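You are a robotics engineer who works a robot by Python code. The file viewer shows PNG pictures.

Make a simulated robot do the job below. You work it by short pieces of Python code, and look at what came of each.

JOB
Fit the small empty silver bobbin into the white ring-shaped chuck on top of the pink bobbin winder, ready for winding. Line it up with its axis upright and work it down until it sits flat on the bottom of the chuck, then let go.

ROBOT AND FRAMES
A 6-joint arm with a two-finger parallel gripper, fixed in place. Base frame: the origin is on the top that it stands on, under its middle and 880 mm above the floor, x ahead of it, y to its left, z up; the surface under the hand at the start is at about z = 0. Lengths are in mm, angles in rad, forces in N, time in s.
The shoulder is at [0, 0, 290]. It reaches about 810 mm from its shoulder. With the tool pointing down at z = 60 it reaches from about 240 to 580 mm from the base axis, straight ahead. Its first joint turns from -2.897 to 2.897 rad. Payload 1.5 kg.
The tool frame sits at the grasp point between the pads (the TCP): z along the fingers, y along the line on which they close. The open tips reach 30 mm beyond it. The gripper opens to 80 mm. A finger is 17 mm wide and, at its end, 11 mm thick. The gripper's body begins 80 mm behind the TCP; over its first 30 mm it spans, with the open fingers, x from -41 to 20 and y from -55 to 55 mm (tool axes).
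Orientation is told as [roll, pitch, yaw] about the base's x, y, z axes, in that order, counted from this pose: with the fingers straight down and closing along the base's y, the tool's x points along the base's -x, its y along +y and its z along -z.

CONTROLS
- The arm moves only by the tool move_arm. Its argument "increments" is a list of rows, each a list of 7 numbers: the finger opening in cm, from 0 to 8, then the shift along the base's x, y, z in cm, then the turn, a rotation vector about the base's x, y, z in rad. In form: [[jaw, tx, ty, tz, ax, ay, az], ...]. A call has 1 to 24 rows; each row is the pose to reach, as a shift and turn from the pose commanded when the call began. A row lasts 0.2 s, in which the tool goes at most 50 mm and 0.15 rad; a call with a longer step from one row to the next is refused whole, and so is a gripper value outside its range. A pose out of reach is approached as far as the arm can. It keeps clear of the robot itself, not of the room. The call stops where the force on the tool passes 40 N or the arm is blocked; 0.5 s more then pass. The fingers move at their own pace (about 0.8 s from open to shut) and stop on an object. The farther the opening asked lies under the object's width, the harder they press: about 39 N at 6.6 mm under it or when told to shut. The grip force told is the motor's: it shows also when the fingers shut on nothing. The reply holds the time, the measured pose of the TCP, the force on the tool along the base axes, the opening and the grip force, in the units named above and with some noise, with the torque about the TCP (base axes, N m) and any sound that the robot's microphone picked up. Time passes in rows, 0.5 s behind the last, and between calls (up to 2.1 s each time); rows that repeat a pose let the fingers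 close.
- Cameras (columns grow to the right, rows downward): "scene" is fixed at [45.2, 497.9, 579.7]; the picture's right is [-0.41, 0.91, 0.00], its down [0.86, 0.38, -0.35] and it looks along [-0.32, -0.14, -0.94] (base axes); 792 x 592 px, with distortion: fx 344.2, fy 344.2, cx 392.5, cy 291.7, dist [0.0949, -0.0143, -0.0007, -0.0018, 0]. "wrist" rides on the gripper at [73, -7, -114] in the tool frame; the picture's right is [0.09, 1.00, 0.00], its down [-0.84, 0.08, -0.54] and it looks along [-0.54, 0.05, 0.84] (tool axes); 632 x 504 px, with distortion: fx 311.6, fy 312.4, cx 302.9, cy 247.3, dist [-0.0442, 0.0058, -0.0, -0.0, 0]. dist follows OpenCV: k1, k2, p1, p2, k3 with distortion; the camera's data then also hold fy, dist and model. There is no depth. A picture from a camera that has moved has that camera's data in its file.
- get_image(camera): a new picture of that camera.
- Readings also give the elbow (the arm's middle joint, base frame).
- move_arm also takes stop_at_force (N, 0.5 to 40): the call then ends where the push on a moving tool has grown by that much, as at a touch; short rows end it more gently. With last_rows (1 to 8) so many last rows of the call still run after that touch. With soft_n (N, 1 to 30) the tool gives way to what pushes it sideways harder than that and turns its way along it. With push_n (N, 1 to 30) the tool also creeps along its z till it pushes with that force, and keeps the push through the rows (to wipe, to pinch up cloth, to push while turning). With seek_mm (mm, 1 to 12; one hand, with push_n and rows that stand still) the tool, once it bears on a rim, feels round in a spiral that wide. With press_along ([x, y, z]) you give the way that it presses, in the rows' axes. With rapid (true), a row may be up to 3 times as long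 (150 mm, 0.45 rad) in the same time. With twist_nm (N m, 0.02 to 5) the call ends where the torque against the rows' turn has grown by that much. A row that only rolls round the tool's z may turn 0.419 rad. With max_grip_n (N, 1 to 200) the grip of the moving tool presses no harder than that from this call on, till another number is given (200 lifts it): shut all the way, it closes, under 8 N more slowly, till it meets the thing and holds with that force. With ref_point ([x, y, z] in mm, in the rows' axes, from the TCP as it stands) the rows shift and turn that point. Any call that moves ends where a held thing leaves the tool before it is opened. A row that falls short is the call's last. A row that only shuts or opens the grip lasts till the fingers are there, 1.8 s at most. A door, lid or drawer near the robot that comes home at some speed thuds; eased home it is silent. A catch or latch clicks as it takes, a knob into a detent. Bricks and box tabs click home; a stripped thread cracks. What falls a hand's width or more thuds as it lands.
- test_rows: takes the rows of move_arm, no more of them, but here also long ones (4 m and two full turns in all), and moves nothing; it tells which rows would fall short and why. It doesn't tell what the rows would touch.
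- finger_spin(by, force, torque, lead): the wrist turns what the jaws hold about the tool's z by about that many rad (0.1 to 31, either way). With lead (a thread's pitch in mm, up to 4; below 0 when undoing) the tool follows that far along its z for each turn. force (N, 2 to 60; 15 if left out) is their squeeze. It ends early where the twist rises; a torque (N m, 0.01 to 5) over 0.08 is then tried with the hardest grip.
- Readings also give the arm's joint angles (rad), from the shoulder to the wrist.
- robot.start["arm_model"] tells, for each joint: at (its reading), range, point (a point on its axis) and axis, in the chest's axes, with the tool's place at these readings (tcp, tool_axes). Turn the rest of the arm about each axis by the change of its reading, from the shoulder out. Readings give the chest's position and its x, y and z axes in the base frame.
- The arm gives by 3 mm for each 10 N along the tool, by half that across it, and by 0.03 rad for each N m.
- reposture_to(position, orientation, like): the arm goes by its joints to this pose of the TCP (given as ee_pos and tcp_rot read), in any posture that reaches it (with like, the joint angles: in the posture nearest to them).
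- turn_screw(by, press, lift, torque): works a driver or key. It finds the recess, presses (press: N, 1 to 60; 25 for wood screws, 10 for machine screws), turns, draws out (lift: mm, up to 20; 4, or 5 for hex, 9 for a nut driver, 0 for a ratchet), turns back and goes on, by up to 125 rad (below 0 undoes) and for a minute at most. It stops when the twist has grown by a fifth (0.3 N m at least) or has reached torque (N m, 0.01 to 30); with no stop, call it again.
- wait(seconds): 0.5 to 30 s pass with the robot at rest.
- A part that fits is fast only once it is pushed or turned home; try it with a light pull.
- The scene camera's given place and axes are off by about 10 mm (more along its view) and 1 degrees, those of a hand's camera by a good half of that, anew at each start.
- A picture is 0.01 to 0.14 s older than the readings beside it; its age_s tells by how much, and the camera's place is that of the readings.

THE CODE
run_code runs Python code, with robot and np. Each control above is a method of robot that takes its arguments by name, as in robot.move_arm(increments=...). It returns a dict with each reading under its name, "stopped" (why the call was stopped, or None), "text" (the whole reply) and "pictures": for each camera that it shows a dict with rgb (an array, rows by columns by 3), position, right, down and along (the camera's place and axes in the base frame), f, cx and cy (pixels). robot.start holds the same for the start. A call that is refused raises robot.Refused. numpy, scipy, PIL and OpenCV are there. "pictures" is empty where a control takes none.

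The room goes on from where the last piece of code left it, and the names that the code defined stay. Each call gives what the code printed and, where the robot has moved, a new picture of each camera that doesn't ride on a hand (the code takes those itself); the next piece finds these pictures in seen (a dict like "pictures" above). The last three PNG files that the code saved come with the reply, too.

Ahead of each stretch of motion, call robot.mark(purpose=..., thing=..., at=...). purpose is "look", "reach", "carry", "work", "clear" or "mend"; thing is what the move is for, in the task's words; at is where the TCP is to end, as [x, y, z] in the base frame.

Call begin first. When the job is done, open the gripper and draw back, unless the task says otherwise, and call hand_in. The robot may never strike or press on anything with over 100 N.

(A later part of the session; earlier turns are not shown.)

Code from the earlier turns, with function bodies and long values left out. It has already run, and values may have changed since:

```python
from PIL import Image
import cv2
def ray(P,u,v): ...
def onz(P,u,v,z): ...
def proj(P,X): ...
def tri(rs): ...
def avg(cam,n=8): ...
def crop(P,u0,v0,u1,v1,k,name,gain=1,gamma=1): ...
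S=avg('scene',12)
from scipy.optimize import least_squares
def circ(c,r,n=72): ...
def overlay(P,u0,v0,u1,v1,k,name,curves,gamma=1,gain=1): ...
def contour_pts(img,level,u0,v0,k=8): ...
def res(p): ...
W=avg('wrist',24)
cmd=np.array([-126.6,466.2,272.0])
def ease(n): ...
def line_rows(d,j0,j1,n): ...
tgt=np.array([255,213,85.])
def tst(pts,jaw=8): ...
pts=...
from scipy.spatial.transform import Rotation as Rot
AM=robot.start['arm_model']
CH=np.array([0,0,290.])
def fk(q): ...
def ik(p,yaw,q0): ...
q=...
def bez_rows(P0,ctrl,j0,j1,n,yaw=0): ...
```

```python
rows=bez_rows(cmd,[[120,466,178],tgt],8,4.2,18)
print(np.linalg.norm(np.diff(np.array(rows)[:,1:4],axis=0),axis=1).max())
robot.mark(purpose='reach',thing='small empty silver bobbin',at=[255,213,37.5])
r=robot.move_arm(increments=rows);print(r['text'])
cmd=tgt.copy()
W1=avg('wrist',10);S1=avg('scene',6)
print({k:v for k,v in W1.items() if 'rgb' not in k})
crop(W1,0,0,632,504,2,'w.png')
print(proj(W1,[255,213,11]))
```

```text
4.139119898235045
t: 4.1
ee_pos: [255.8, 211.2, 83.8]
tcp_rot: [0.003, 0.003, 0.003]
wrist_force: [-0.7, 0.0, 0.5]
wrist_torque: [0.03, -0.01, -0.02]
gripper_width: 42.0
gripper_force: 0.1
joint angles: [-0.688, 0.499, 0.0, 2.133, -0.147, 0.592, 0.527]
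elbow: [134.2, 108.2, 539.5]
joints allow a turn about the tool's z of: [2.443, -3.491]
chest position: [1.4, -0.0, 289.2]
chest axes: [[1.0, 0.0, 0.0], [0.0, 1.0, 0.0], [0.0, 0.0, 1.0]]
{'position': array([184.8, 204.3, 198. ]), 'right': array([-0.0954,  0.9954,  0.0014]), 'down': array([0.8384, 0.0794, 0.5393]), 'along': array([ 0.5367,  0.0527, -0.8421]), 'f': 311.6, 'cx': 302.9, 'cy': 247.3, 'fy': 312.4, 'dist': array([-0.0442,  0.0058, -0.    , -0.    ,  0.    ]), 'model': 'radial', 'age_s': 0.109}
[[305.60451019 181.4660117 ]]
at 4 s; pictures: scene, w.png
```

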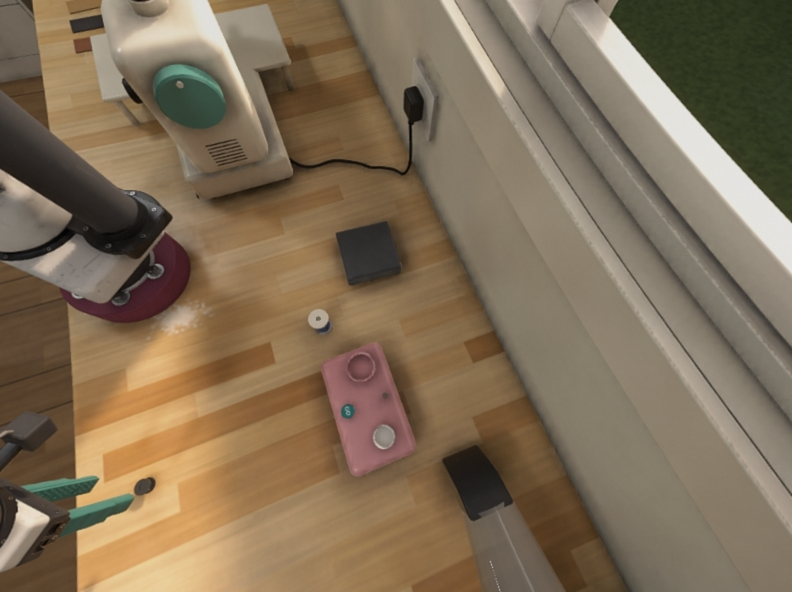

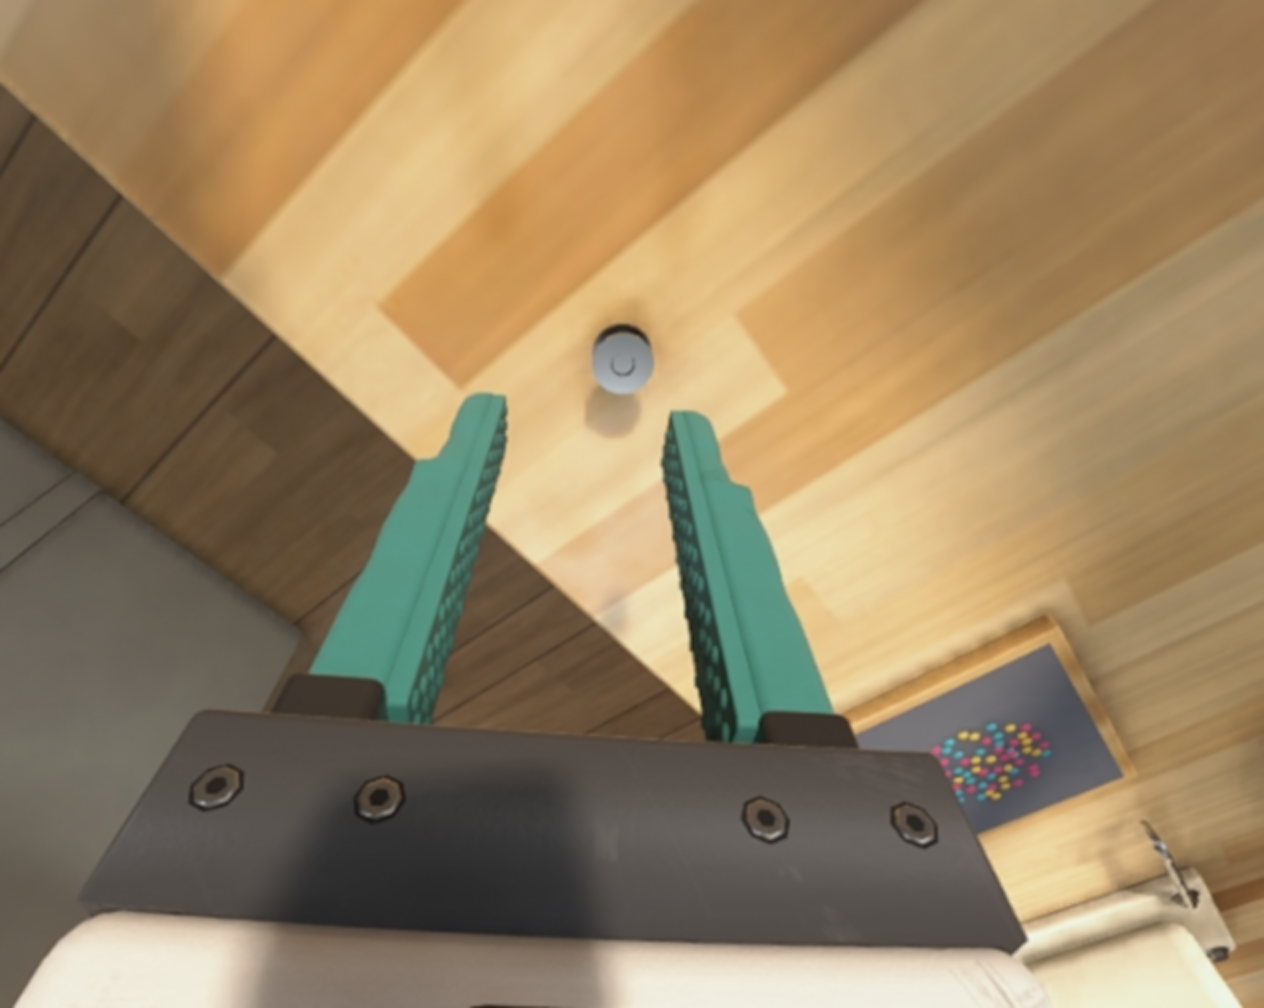

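```python
R0=np.diag([-1.,1,-1])
def toolR(rpy): return Rot.from_euler('xyz',rpy).as_matrix()@R0
def fing(pos,rpy,w,hw=8.5):
    R=toolR(rpy);out=[]
    for s in (-1,1):
        L=[[x,s*w/2,30] for x in np.linspace(-hw,hw,18)]+[[hw,s*w/2,z] for z in np.linspace(-60,30,46)]+[[-hw,s*w/2,z] for z in np.linspace(-60,30,46)]+[[hw,s*(w/2+y),30] for y in np.linspace(0,11,12)]
        out.append(np.array(L)@R.T+pos)
    return out
p1=np.array(r['ee_pos']);rp1=np.array(r['tcp_rot'])
overlay(W1,200,150,400,380,5,'b.png',fing(p1,rp1,42))
overlay(W,140,170,460,380,4,'c.png',fing(np.array(robot.start['ee_pos']),robot.start['tcp_rot'],80.1))
crop(W1,285,152,337,204,20,'d.png',gamma=0.8)
print(robot.get_image(camera='wrist')['text'])
```

```text
taken
at 4 s; pictures: b.png, c.png, d.png
```

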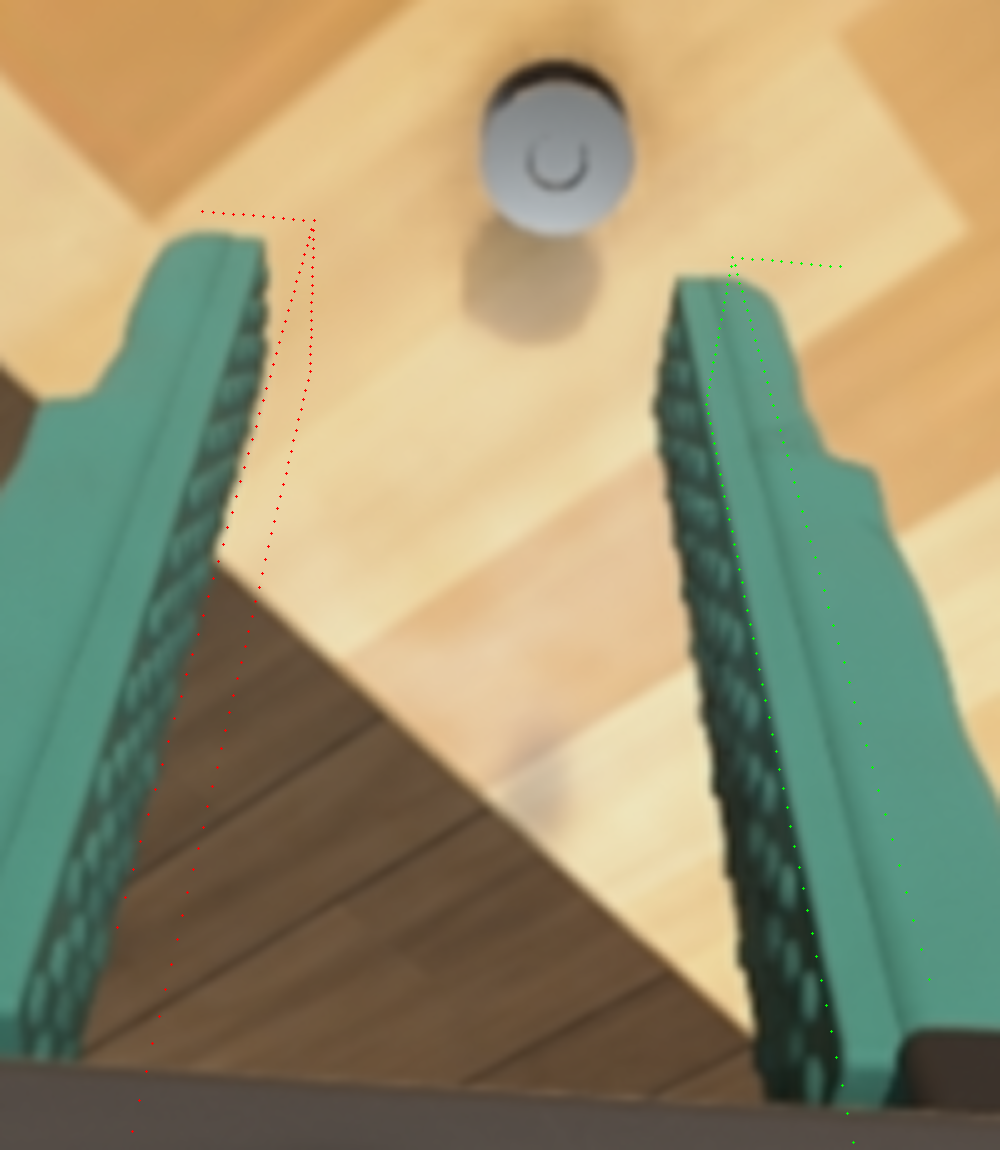

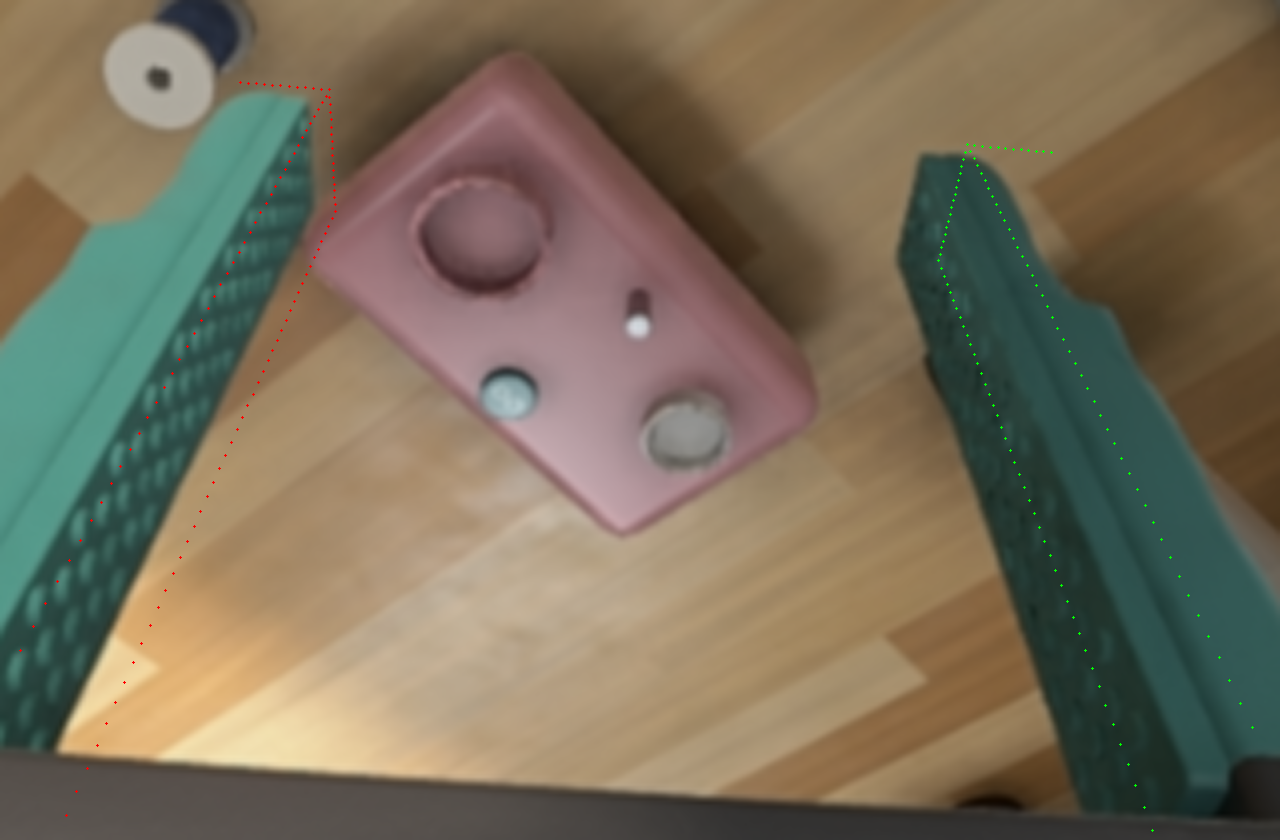

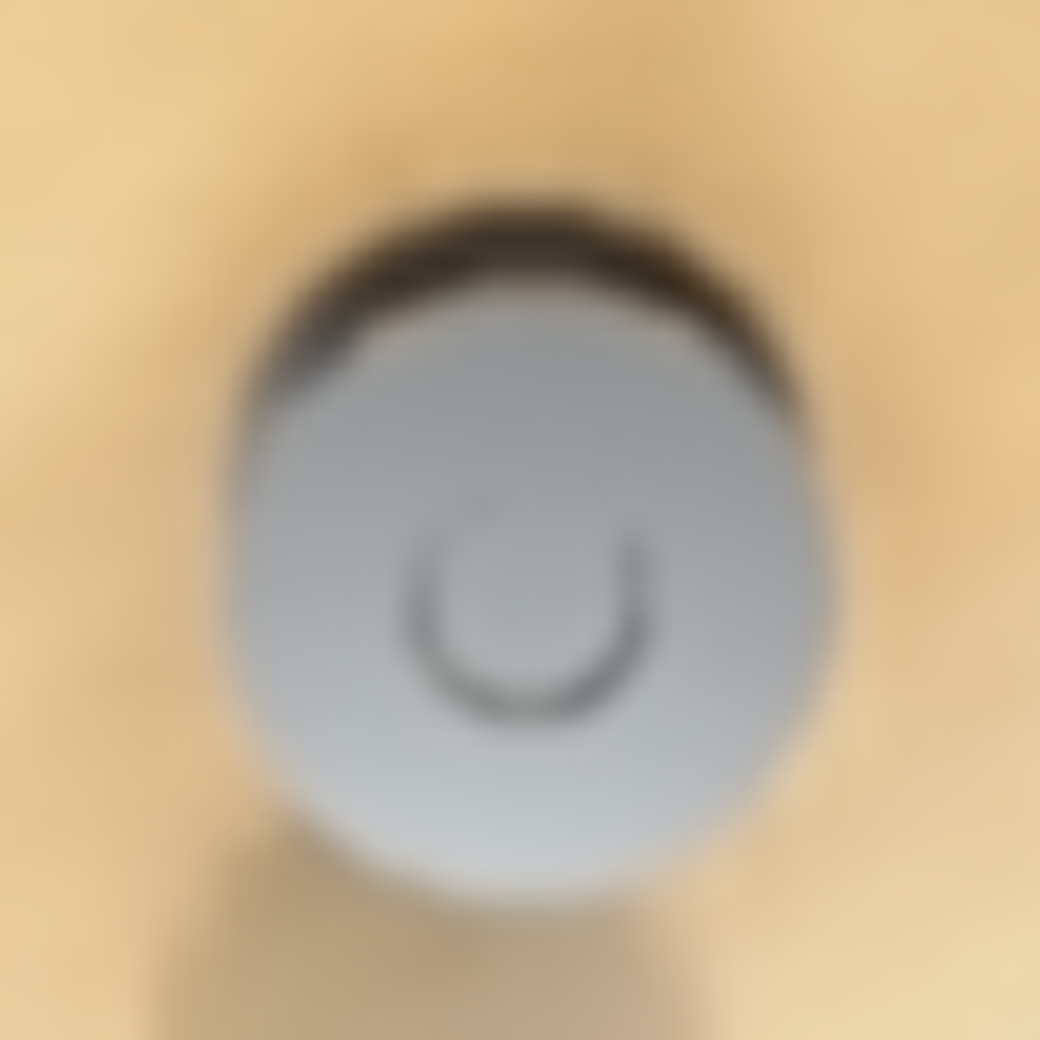

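```python
for i in range(5):
    P=robot.get_image(camera='wrist')['pictures']['wrist'];print(P['position'],P['right'],P['along'])
overlay(S1,0,400,170,570,6,'b.png',fing(p1,rp1,42))
overlay(S,350,170,520,300,6,'c.png',fing(np.array(robot.start['ee_pos']),robot.start['tcp_rot'],80.1))
def ortho(P,x0,y0,x1,y1,res=1.0,z=0):
    xs=np.arange(x0,x1,res);ys=np.arange(y0,y1,res)
    X,Y=np.meshgrid(xs,ys,indexing='ij')
    uv=proj(P,np.c_[X.ravel(),Y.ravel(),np.full(X.size,z)]).astype(np.float32)
    return cv2.remap(P['frgb'].astype(np.float32),uv[:,0].reshape(X.shape),uv[:,1].reshape(X.shape),cv2.INTER_CUBIC)
A=np.hstack([ortho(S,140,80,400,450,.5),ortho(W1,140,80,400,450,.5)])
B=np.hstack([ortho(S,-260,0,260,740,1),ortho(W,-260,0,260,740,1)])
Image.fromarray(np.clip(np.vstack([A,B]),0,255).astype(np.uint8)).save('d.png')
```

```text
[184.8 204.3 198. ] [-0.0954  0.9954  0.0014] [ 0.5367  0.0527 -0.8421]
[184.8 204.3 198. ] [-0.0954  0.9954  0.0014] [ 0.5367  0.0527 -0.8421]
[184.8 204.3 198. ] [-0.0954  0.9954  0.0014] [ 0.5367  0.0527 -0.8421]
[184.8 204.3 198. ] [-0.0954  0.9954  0.0014] [ 0.5367  0.0527 -0.8421]
[184.8 204.3 198. ] [-0.0954  0.9954  0.0014] [ 0.5367  0.0527 -0.8421]
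at 4 s; pictures: b.png, c.png, d.png
```

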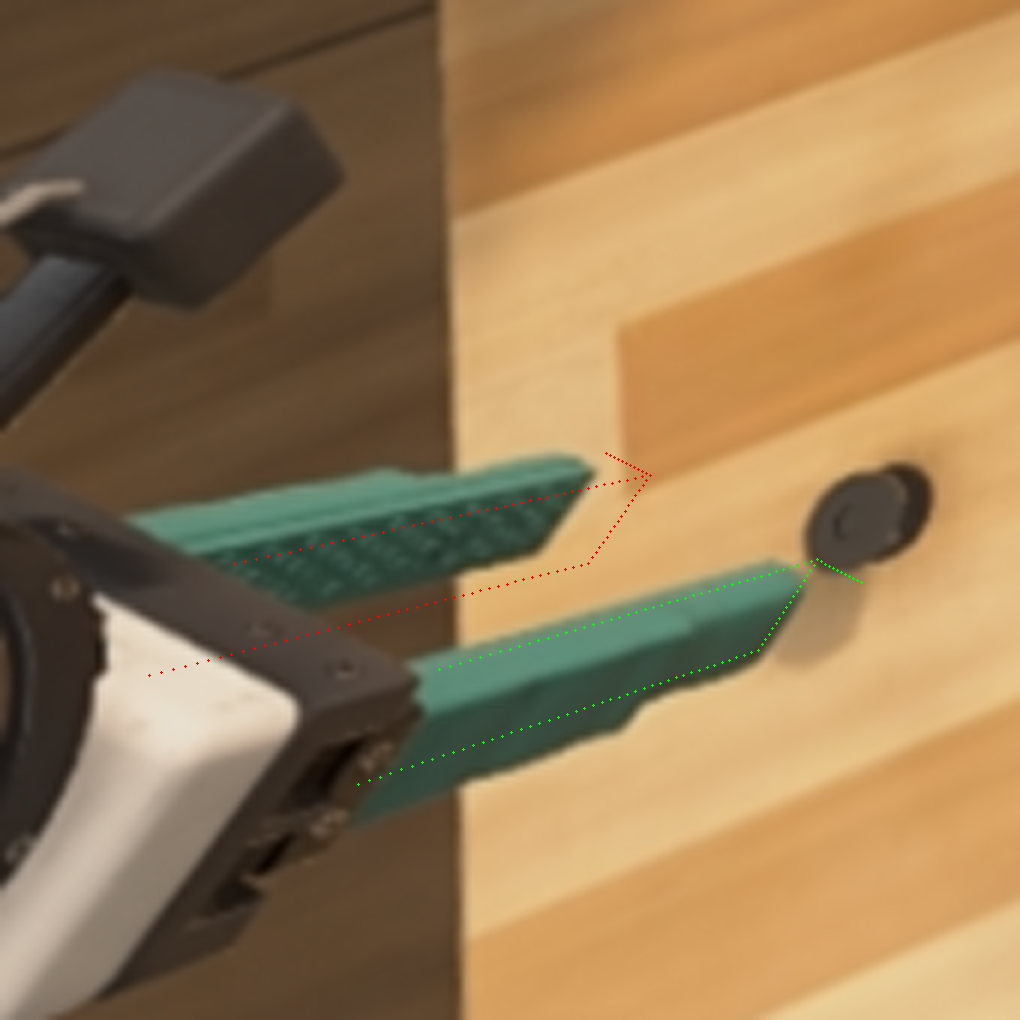

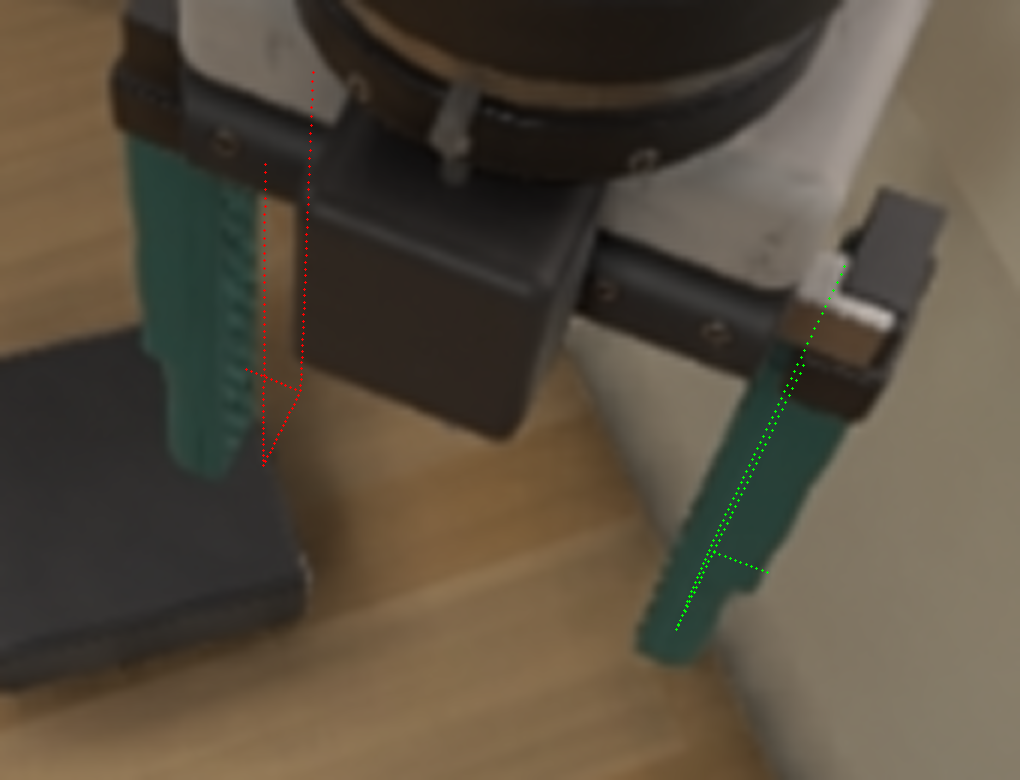

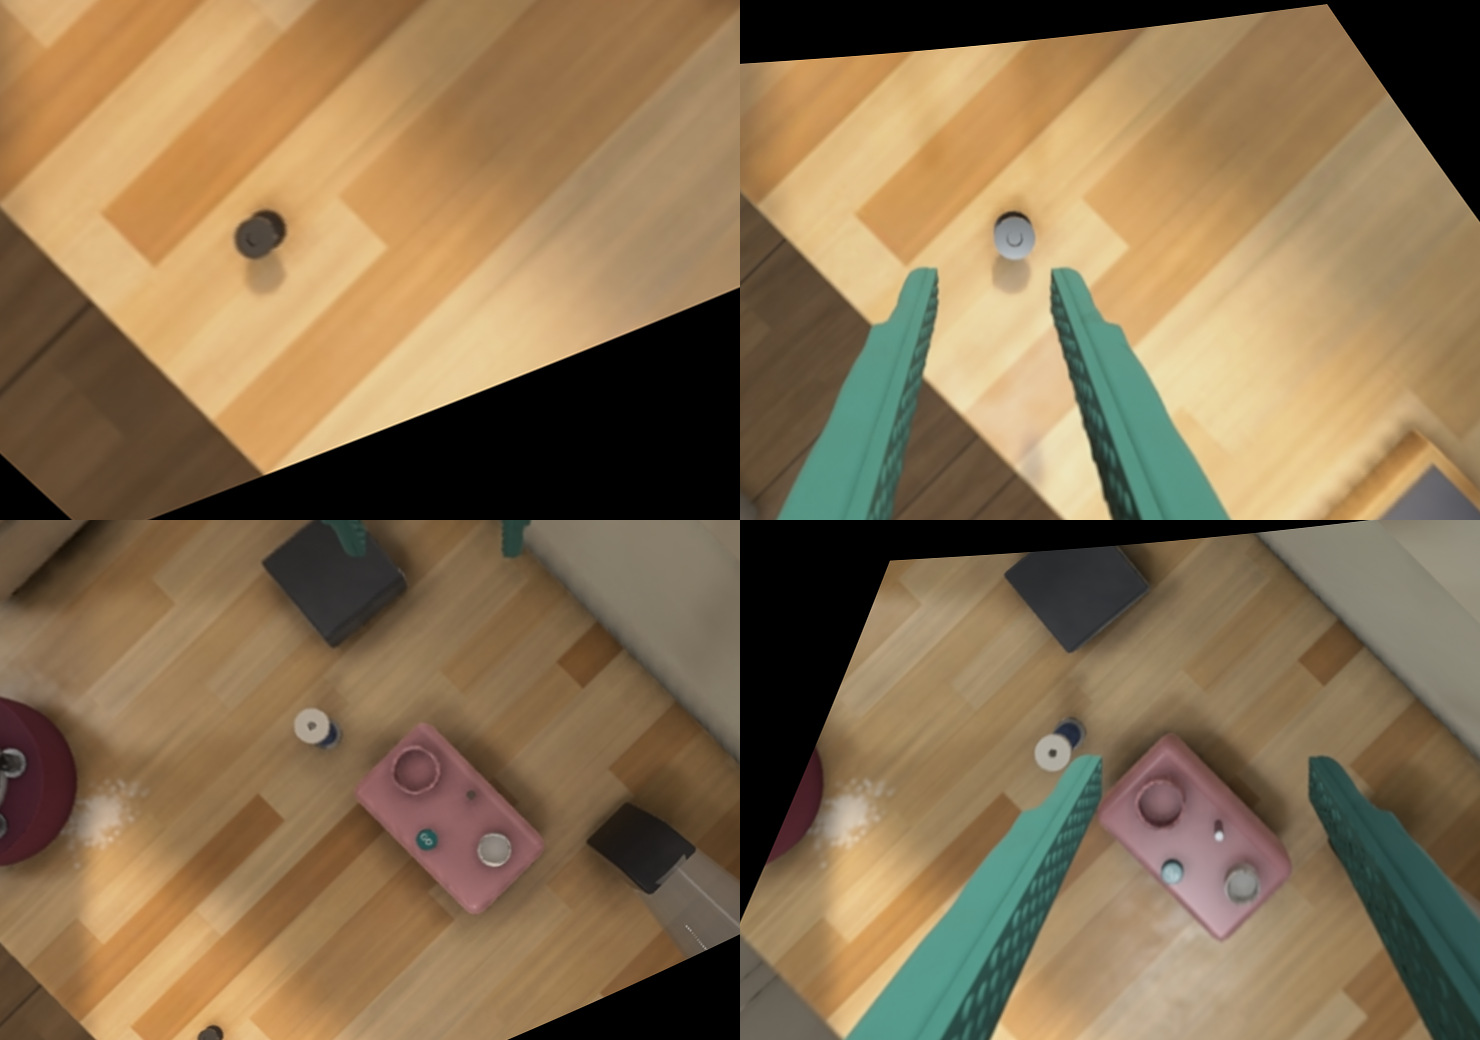

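```python
def hp(a,s1,s2):
    g=np.log(np.clip(a[...,2]*.6+a[...,1]*.4,5,None));return cv2.GaussianBlur(g,(0,0),s1)-cv2.GaussianBlur(g,(0,0),s2)
def wood(a):
    R,G,B=a[...,0],a[...,1],a[...,2]
    return (R>95)&(R>G*1.05)&(G>B*1.15)
def match(Pa,Pb,box,res,half,step,sr,s1,s2,thr=0.8):
    A=ortho(Pa,*box,res);B=ortho(Pb,*box,res)
    X,Y=np.meshgrid(np.arange(box[0],box[2],res),np.arange(box[1],box[3],res),indexing='ij')
    m=(wood(A)&wood(B)&(X-Y<155)).astype(np.uint8)
    m=cv2.erode(m,np.ones((int(3*s2),int(3*s2))))
    a=hp(A,s1,s2);b=hp(B,s1,s2);out=[]
    gx,gy=np.gradient(a)
    for i in range(half+sr,a.shape[0]-half-sr,step):
        for j in range(half+sr,a.shape[1]-half-sr,step):
            sl=np.s_[i-half:i+half+1,j-half:j+half+1]
            if m[sl].min()==0: continue
            c=cv2.matchTemplate(b[i-half-sr:i+half+sr+1,j-half-sr:j+half+sr+1],a[sl],cv2.TM_CCOEFF_NORMED)
            ii,jj=np.unravel_index(c.argmax(),c.shape)
            if c.max()<thr or min(ii,jj)==0 or max(ii,jj)==2*sr: continue
            H=np.array([[c[ii+1,jj]+c[ii-1,jj]-2*c[ii,jj],(c[ii+1,jj+1]+c[ii-1,jj-1]-c[ii+1,jj-1]-c[ii-1,jj+1])/4],[0,c[ii,jj+1]+c[ii,jj-1]-2*c[ii,jj]]]);H[1,0]=H[0,1]
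            ev=np.linalg.eigvalsh(-H)
            if ev[0]<0.08*ev[1]: continue
            d=-np.linalg.solve(H,[(c[ii+1,jj]-c[ii-1,jj])/2,(c[ii,jj+1]-c[ii,jj-1])/2])
            if abs(d).max()>1.5: continue
            Xa=np.array([box[0]+i*res,box[1]+j*res,0]);Xb=Xa+np.r_[(np.array([ii,jj])+d-sr)*res,0]
            out.append(np.r_[proj(Pa,Xa)[0],proj(Pb,Xb)[0],Xa[:2],(Xb-Xa)[:2]])
    return np.array(out)
M0=match(S1,W,(-260,0,260,740),1,18,14,9,1.5,6)
M1=match(S,W1,(140,80,400,450),.5,28,22,16,3,10)
print(len(M0),len(M1));np.set_printoptions(suppress=True,linewidth=150)
print(M0[::3,4:].round(1).tolist());print(M1[:,4:].round(1).tolist())
def corr(P,d):
    Q=dict(P);R=np.array([P['right'],P['down'],P['along']]).T
    U,_,Vt=np.linalg.svd(R);R=U@Vt
    Q['position']=np.array(P['position'])+R@d[:3]
    R=R@Rot.from_rotvec(d[3:6]).as_matrix()
    Q['right'],Q['down'],Q['along']=R.T
    if len(d)>6: Q['f']=P['f']*(1+d[6]);Q['fy']=P['fy']*(1+d[6])
    return Q
def onzs(P,uv,z):
    K=np.array([[P['f'],0,P['cx']],[0,P['fy'],P['cy']],[0,0,1]])
    p=cv2.undistortPointsIter(np.ascontiguousarray(uv,dtype=float).reshape(-1,1,2),K,np.array(P['dist']),None,None,(3,30,1e-9))[:,0]
    d=p[:,:1]*P['right']+p[:,1:]*P['down']+P['along'];o=np.array(P['position'])
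    return o+d*((z-o[2])/d[:,2:])
def px(o,k,p): return (np.array(p)+.5)/k-.5+o
p0=np.array(robot.start['ee_pos']);rp0=np.array(robot.start['tcp_rot'])
# (camera, pose idx, sx, sy, pixel, sigma)
FO=[('w',1,1,-1,px((200,150),5,(264,240)),.5),('w',1,-1,-1,px((200,150),5,(265,375)),2),('w',1,1,1,px((200,150),5,(679,277)),.5),('w',1,-1,1,px((200,150),5,(655,405)),1.2),
('w',0,1,-1,px((140,170),4,(307,100)),.5),('w',0,-1,-1,px((140,170),4,(314,207)),1.2),('w',0,1,1,px((140,170),4,(921,155)),.5),('w',0,-1,1,px((140,170),4,(898,262)),1.2),
('s',1,1,-1,px((0,400),6,(597,471)),.7),('s',1,-1,-1,px((0,400),6,(539,552)),.7),('s',1,1,1,px((0,400),6,(773,559)),.7),
('s',0,-1,-1,px((350,170),6,(222,481)),.8),('s',0,-1,1,px((350,170),6,(635,652)),.8)]
def BA(x,fs=0.003):
    dw=x[:7];ds=x[7:14];zt,hw,po,tz=x[14:18]
    Sc=corr(S,ds);Wc=[corr(W,dw),corr(W1,dw)];out=[]
    for M,Wk in ((M0,Wc[0]),(M1,Wc[1])):
        out.append(((onzs(Sc,M[:,:2],zt)-onzs(Wk,M[:,2:4],zt))[:,:2]/0.7).ravel())
    for cam,k,sx,sy,uv,sg in FO:
        pos,rp,w=[(p0,rp0,80.1),(p1,rp1,42)][k]
        X=pos+toolR(rp)@[sx*hw,sy*(w/2+po),tz]
        out.append((proj(Wc[k] if cam=='w' else Sc,X)[0]-uv)/sg)
    out+=[dw/[4,4,7,.008,.008,.008,fs],ds/[7,7,12,.012,.012,.012,fs],[zt/1.5,(hw-8.5)/1,po/1.5,(tz-30)/1]]
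    return np.concatenate(out)
for fs in (0.0005,0.01):
    f=least_squares(BA,np.r_[np.zeros(14),0,8.5,0,30],args=(fs,),loss='soft_l1',x_scale=np.r_[1,1,1,.003,.003,.003,.003,1,1,1,.003,.003,.003,.003,1,1,1,1])
    print(f.x.round(4),f.cost);print(np.sqrt(np.diag(np.linalg.inv(f.jac.T@f.jac))).round(4))
    print(f.fun[-18-26:].round(1))
    dw=f.x[:7];ds=f.x[7:14]
    print('bobbin top',tri([ray(corr(S,ds),142.0,486.7),ray(corr(W1,dw),*px((285,152),20,(531,597)))]))
    print('chuck',tri([ray(corr(S,ds),383.7,436.5),ray(corr(W,dw),310.8,278.9)]))
```

```text
118 56
[[-205.0, 475.0, -1.0, 2.2], [-191.0, 209.0, 1.4, 4.9], [-163.0, 167.0, 0.3, 6.7], [-163.0, 461.0, -1.1, 2.8], [-135.0, 545.0, -1.9, 1.4], [-121.0, 447.0, -1.5, 2.6], [-121.0, 559.0, -1.8, 1.3], [-107.0, 419.0, -1.0, 2.7], [-107.0, 461.0, -1.7, 2.5], [-107.0, 559.0, -1.8, 1.3], [-93.0, 195.0, -0.7, 6.1], [-93.0, 237.0, -0.6, 5.2], [-93.0, 433.0, -1.5, 2.9], [-93.0, 475.0, -1.7, 2.5], [-93.0, 573.0, -2.0, 1.1], [-79.0, 195.0, -0.8, 5.9], [-79.0, 237.0, -0.6, 5.2], [-79.0, 559.0, -1.8, 1.1], [-79.0, 601.0, -2.1, 1.1], [-65.0, 209.0, -0.6, 5.4], [-65.0, 573.0, -2.0, 1.2], [-65.0, 615.0, -2.6, 0.6], [-51.0, 237.0, -0.7, 4.9], [-23.0, 125.0, -0.9, 6.7], [-9.0, 139.0, -0.5, 6.1], [-9.0, 265.0, -0.0, 3.3], [5.0, 181.0, -1.0, 5.5], [19.0, 167.0, -1.1, 5.9], [33.0, 167.0, -1.4, 6.0], [47.0, 167.0, -1.4, 5.9], [89.0, 97.0, -0.8, 6.2], [117.0, 69.0, -0.3, 6.0], [131.0, 69.0, -0.9, 6.1], [131.0, 573.0, -3.1, 2.0], [145.0, 97.0, -1.2, 5.7], [145.0, 573.0, -3.2, 2.1], [159.0, 83.0, -0.9, 5.8], [173.0, 83.0, -1.0, 5.7], [215.0, 321.0, -2.0, 4.5], [229.0, 321.0, -2.1, 3.9]]
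[[173.0, 344.0, 3.9, -2.7], [173.0, 355.0, 3.7, -3.6], [184.0, 333.0, 3.2, -2.1], [184.0, 344.0, 3.1, -2.3], [184.0, 355.0, 2.7, -3.2], [195.0, 333.0, 3.0, -2.3], [195.0, 344.0, 2.4, -2.9], [195.0, 355.0, 2.1, -3.0], [195.0, 366.0, 2.3, -3.6], [206.0, 311.0, 2.1, -0.7], [206.0, 322.0, 2.1, -1.2], [206.0, 333.0, 2.5, -2.4], [206.0, 344.0, 1.9, -2.7], [206.0, 355.0, 1.6, -2.7], [217.0, 300.0, 1.6, -0.4], [217.0, 311.0, 1.5, -0.9], [217.0, 322.0, 1.7, -1.7], [217.0, 333.0, 1.5, -2.0], [217.0, 344.0, 1.1, -2.2], [228.0, 245.0, 1.0, 2.0], [228.0, 256.0, 0.9, 1.9], [228.0, 267.0, 1.0, 1.6], [228.0, 289.0, 1.1, 0.1], [228.0, 300.0, 1.0, -0.5], [228.0, 311.0, 1.1, -0.9], [228.0, 322.0, 1.3, -1.4], [228.0, 333.0, 1.2, -1.8], [239.0, 135.0, 0.5, 6.8], [239.0, 146.0, 0.5, 6.8], [239.0, 157.0, 0.8, 6.3], [239.0, 256.0, 0.9, 1.8], [239.0, 267.0, 0.8, 1.7], [239.0, 278.0, 0.4, 1.0], [239.0, 289.0, 0.6, 0.1], [239.0, 300.0, 0.8, -0.5], [239.0, 388.0, 0.6, -4.1], [239.0, 399.0, 0.5, -4.4], [250.0, 146.0, 0.5, 6.8], [250.0, 157.0, -0.3, 5.9], [250.0, 256.0, 0.5, 1.5], [250.0, 267.0, 0.1, 1.0], [250.0, 278.0, -0.1, 0.9], [250.0, 289.0, -0.1, 0.4], [250.0, 399.0, 0.7, -4.9], [250.0, 410.0, 0.3, -5.3], [261.0, 278.0, -0.1, 0.8], [261.0, 289.0, -0.5, 0.5], [261.0, 399.0, 0.2, -4.8], [261.0, 410.0, -0.0, -5.3], [272.0, 377.0, -0.8, -3.6], [272.0, 399.0, -0.3, -4.8], [283.0, 355.0, -1.6, -1.7], [283.0, 366.0, -1.5, -2.6], [294.0, 201.0, -1.1, 3.8], [294.0, 212.0, -0.8, 2.8], [294.0, 344.0, -1.4, -1.8]]
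[ 3.5816  1.68   -9.2022  0.0085  0.0074 -0.0003  0.      5.2455 -3.4982 -4.5009 -0.0013  0.007  -0.0083 -0.     -1.1477  8.0156  0.8448 29.7526] 35.566421845854464
[0.2769 0.5817 1.0481 0.0011 0.0006 0.0008 0.0005 0.8475 0.9653 1.1068 0.0018 0.0015 0.0006 0.0005 1.0825 0.2175 0.28   0.9386]
[ 2.9 -1.1  0.4 -0.3  1.3 -1.4  0.9 -0.1 -1.4  1.6 -0.9  1.  -1.1  0.9 -0.6 -0.4  0.5  0.1  0.3  0.5  0.1  0.3 -0.6 -0.2 -0.5 -0.5  0.9  0.4 -1.3
  1.1  0.9 -0.   0.   0.7 -0.5 -0.4 -0.1  0.6 -0.7 -0.  -0.8 -0.5  0.6 -0.2]
bobbin top (array([252.66942455, 221.62640336,   9.11407196]), [0.05, 0.05])
chuck (array([ 62.36912118, 503.14637095,  52.58245223]), [0.38, 0.38])
[ 3.6147  1.7295 -9.338   0.0086  0.0072 -0.0006  0.0005  5.3864 -3.6472 -3.5502 -0.0015  0.0067 -0.0084 -0.0016 -1.1552  8.0128  0.8472 29.7487] 35.477880345655336
[0.3187 0.6315 1.4487 0.0015 0.001  0.001  0.0031 0.9445 1.1714 2.9626 0.0021 0.0017 0.0008 0.005  1.1242 0.2243 0.2924 0.9432]
[ 2.9 -1.1  0.4 -0.3  1.3 -1.5  0.9 -0.1 -1.3  1.5 -0.8  0.9 -1.1  0.8 -0.6 -0.5  0.4  0.2  0.2  0.5  0.   0.3 -0.6 -0.2 -0.4 -0.4  0.9  0.4 -1.3
  1.1  0.9 -0.1  0.   0.8 -0.5 -0.3 -0.1  0.6 -0.7 -0.2 -0.8 -0.5  0.6 -0.3]
bobbin top (array([252.68739216, 221.61370959,   9.10018183]), [0.05, 0.05])
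chuck (array([ 62.30987644, 503.09751335,  52.64573814]), [0.38, 0.38])
at 4 s; pictures: none, as the robot has not moved
```

```python
f=least_squares(BA,np.r_[np.zeros(14),0,8.5,0,30],args=(0.0005,),loss='soft_l1',x_scale=np.r_[1,1,1,.003,.003,.003,.003,1,1,1,.003,.003,.003,.003,1,1,1,1])
xBA=f.x.copy();dw=f.x[:7];ds=f.x[7:14];zt=f.x[14]
C=np.linalg.inv(f.jac.T@f.jac);print('tcp z at table touch',zt+f.x[17],np.sqrt(C[14,14]+C[17,17]+2*C[14,17]))
Sc=corr(S,ds);W1c=corr(W1,dw)
im=W1['frgb'][152:204,285:337]
ptsw=contour_pts(im[...,0]-im[...,2],42,285,152)[::4]
def res(p):
    x,y,r,h,b=p;out=[]
    for P,q in ((Sc,pts),(W1c,ptsw)):
        out.append(np.min([np.linalg.norm(onzs(P,q,z)[:,:2]-[x,y],axis=1)-r for z in (h,h-1,b,b+1)],axis=0))
    return np.concatenate(out)
g=least_squares(res,[252.7,221.6,10,10,-1]);print(g.x,np.std(g.fun))
x,y,rr,h,b=g.x
overlay(Sc,120,460,170,520,16,'b.png',[circ([x,y,h],rr),circ([x,y,b],rr),circ([x,y,h],3.5,20)],0.6)
overlay(W1c,285,152,337,204,20,'c.png',[circ([x,y,h],rr),circ([x,y,b],rr),circ([x,y,h],3.5,20)],0.8)
c=np.array([62.4,503.1,52.8])
overlay(corr(W,dw),293,260,329,296,28,'d.png',[circ(c,16),circ(c,13.5),circ(c-[0,0,6.5],13.5),circ(c-[0,0,8],16)])
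```

```text
tcp z at table touch 28.604944318496383 0.6996890613490748
[ 36.11921985 317.56206182 136.25671174 526.760513   225.32516285] 12.576058673398267
at 4 s; pictures: b.png, c.png, d.png
```

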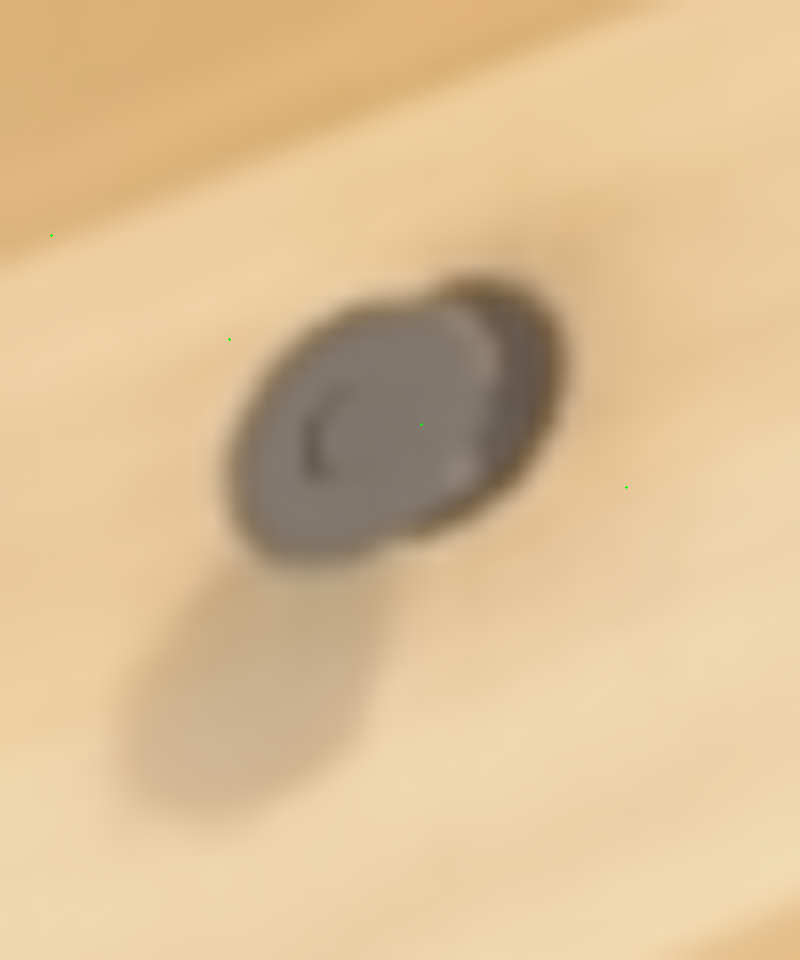

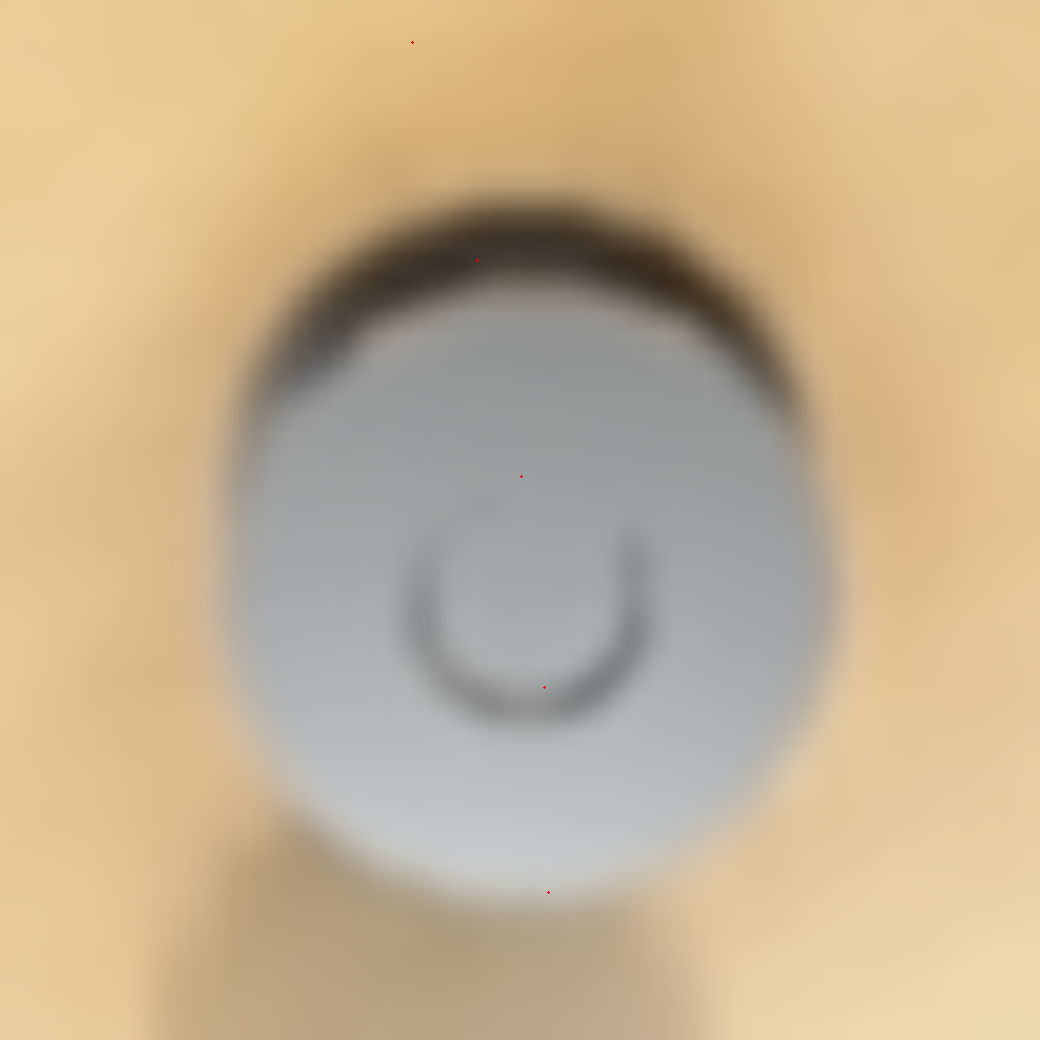

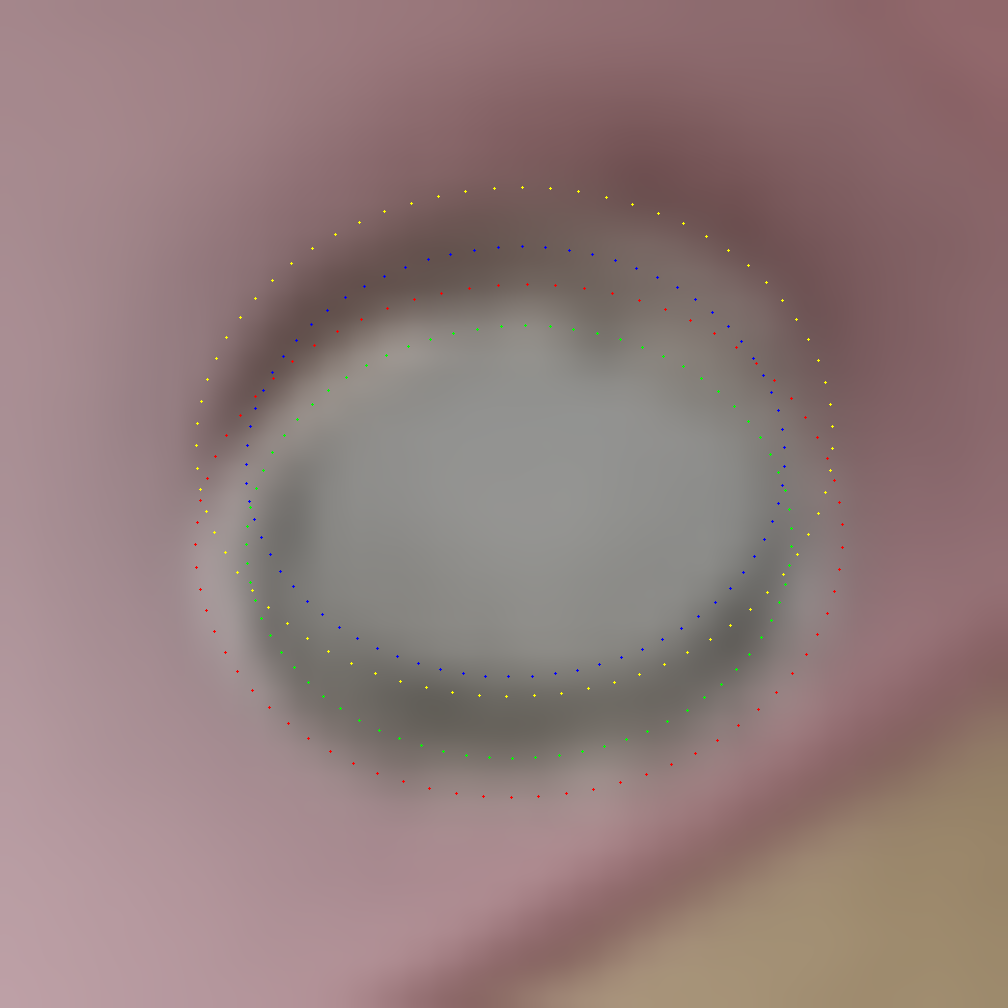

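```python
ptss=contour_pts(S['frgb'][470:502,128:162,0],140,128,470)[::4]
def res(p):
    x,y,r,h,b=p;out=[]
    for P,q in ((Sc,ptss),(W1c,ptsw)):
        out.append(np.min([np.linalg.norm(onzs(P,q,z)[:,:2]-[x,y],axis=1)-r for z in (h,h-1,b,b+1)],axis=0))
    return np.concatenate(out)
g=least_squares(res,[252.7,221.6,10,10,-1]);print(g.x,np.std(g.fun))
x,y,rr,h,b=g.x
overlay(Sc,120,460,170,520,16,'b.png',[circ([x,y,h],rr),circ([x,y,b],rr),circ([x,y,h],3.5,20)],0.6)
overlay(W1c,285,152,337,204,20,'c.png',[circ([x,y,h],rr),circ([x,y,b],rr),circ([x,y,h],3.5,20)],0.8)
```

```text
[252.99459015 221.56335845  10.09003585  10.03023516  -1.74089972] 0.32543205162614114
at 4 s; pictures: b.png, c.png
```

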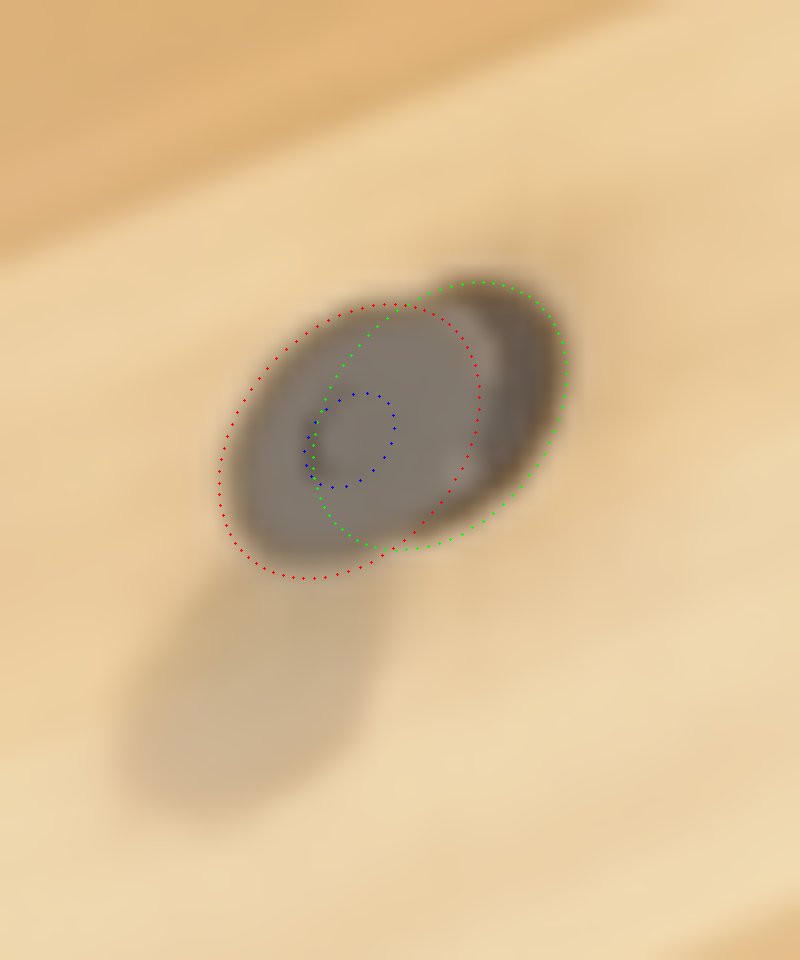

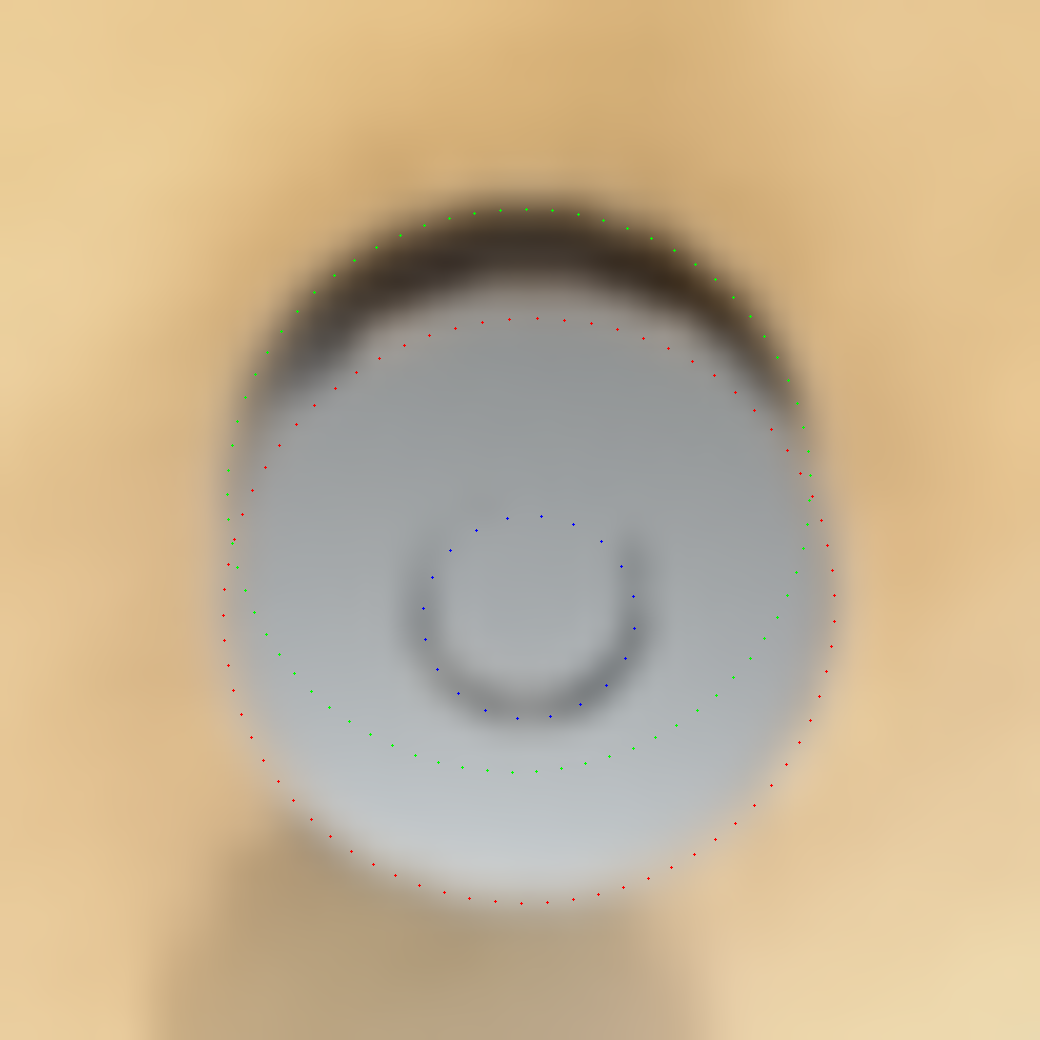

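```python
def go(t,j0,j1,n,**kw):
    global cmd
    t=np.array(t,float)
    r=robot.move_arm(increments=line_rows(t-cmd,j0,j1,n),**kw);cmd=t;print(r['text']);return r
robot.mark(purpose='reach',thing='small empty silver bobbin',at=[252.8,221.6,36])
r2=go([252.3,222.6,36.9],4.2,3.2,6)
W2=avg('wrist',10);S2=avg('scene',8)
p2=np.array(r2['ee_pos']);rp2=np.array(r2['tcp_rot']);print(W2['position'])
W2c=corr(W2,dw)
def fing2(pos,rpy,w):
    return fing(pos+toolR(rpy)@[0,0,-.25],rpy,w+1.7,8.0)
cv=[circ([x,y,h],rr),circ([x,y,b],rr)]+fing2(p2,rp2,r2['gripper_width'])
overlay(W2c,240,165,350,265,10,'b.png',cv)
overlay(corr(S2,ds),95,445,185,535,11,'c.png',cv,0.7)
```

```text
t: 5.8
ee_pos: [253.6, 222.7, 35.5]
tcp_rot: [-0.005, 0.005, 0.005]
wrist_force: [-0.1, 0.1, 0.0]
wrist_torque: [0.04, 0.0, -0.03]
gripper_width: 31.8
gripper_force: 0.0
joint angles: [-0.723, 0.654, 0.0, 2.107, -0.113, 0.447, 0.606]
elbow: [155.2, 137.0, 508.4]
joints allow a turn about the tool's z of: [2.443, -3.491]
chest position: [1.4, -0.0, 289.2]
chest axes: [[1.0, 0.0, 0.0], [0.0, 1.0, 0.0], [0.0, 0.0, 1.0]]
[180.7 216.6 150.1]
at 6 s; pictures: scene, b.png, c.png
```

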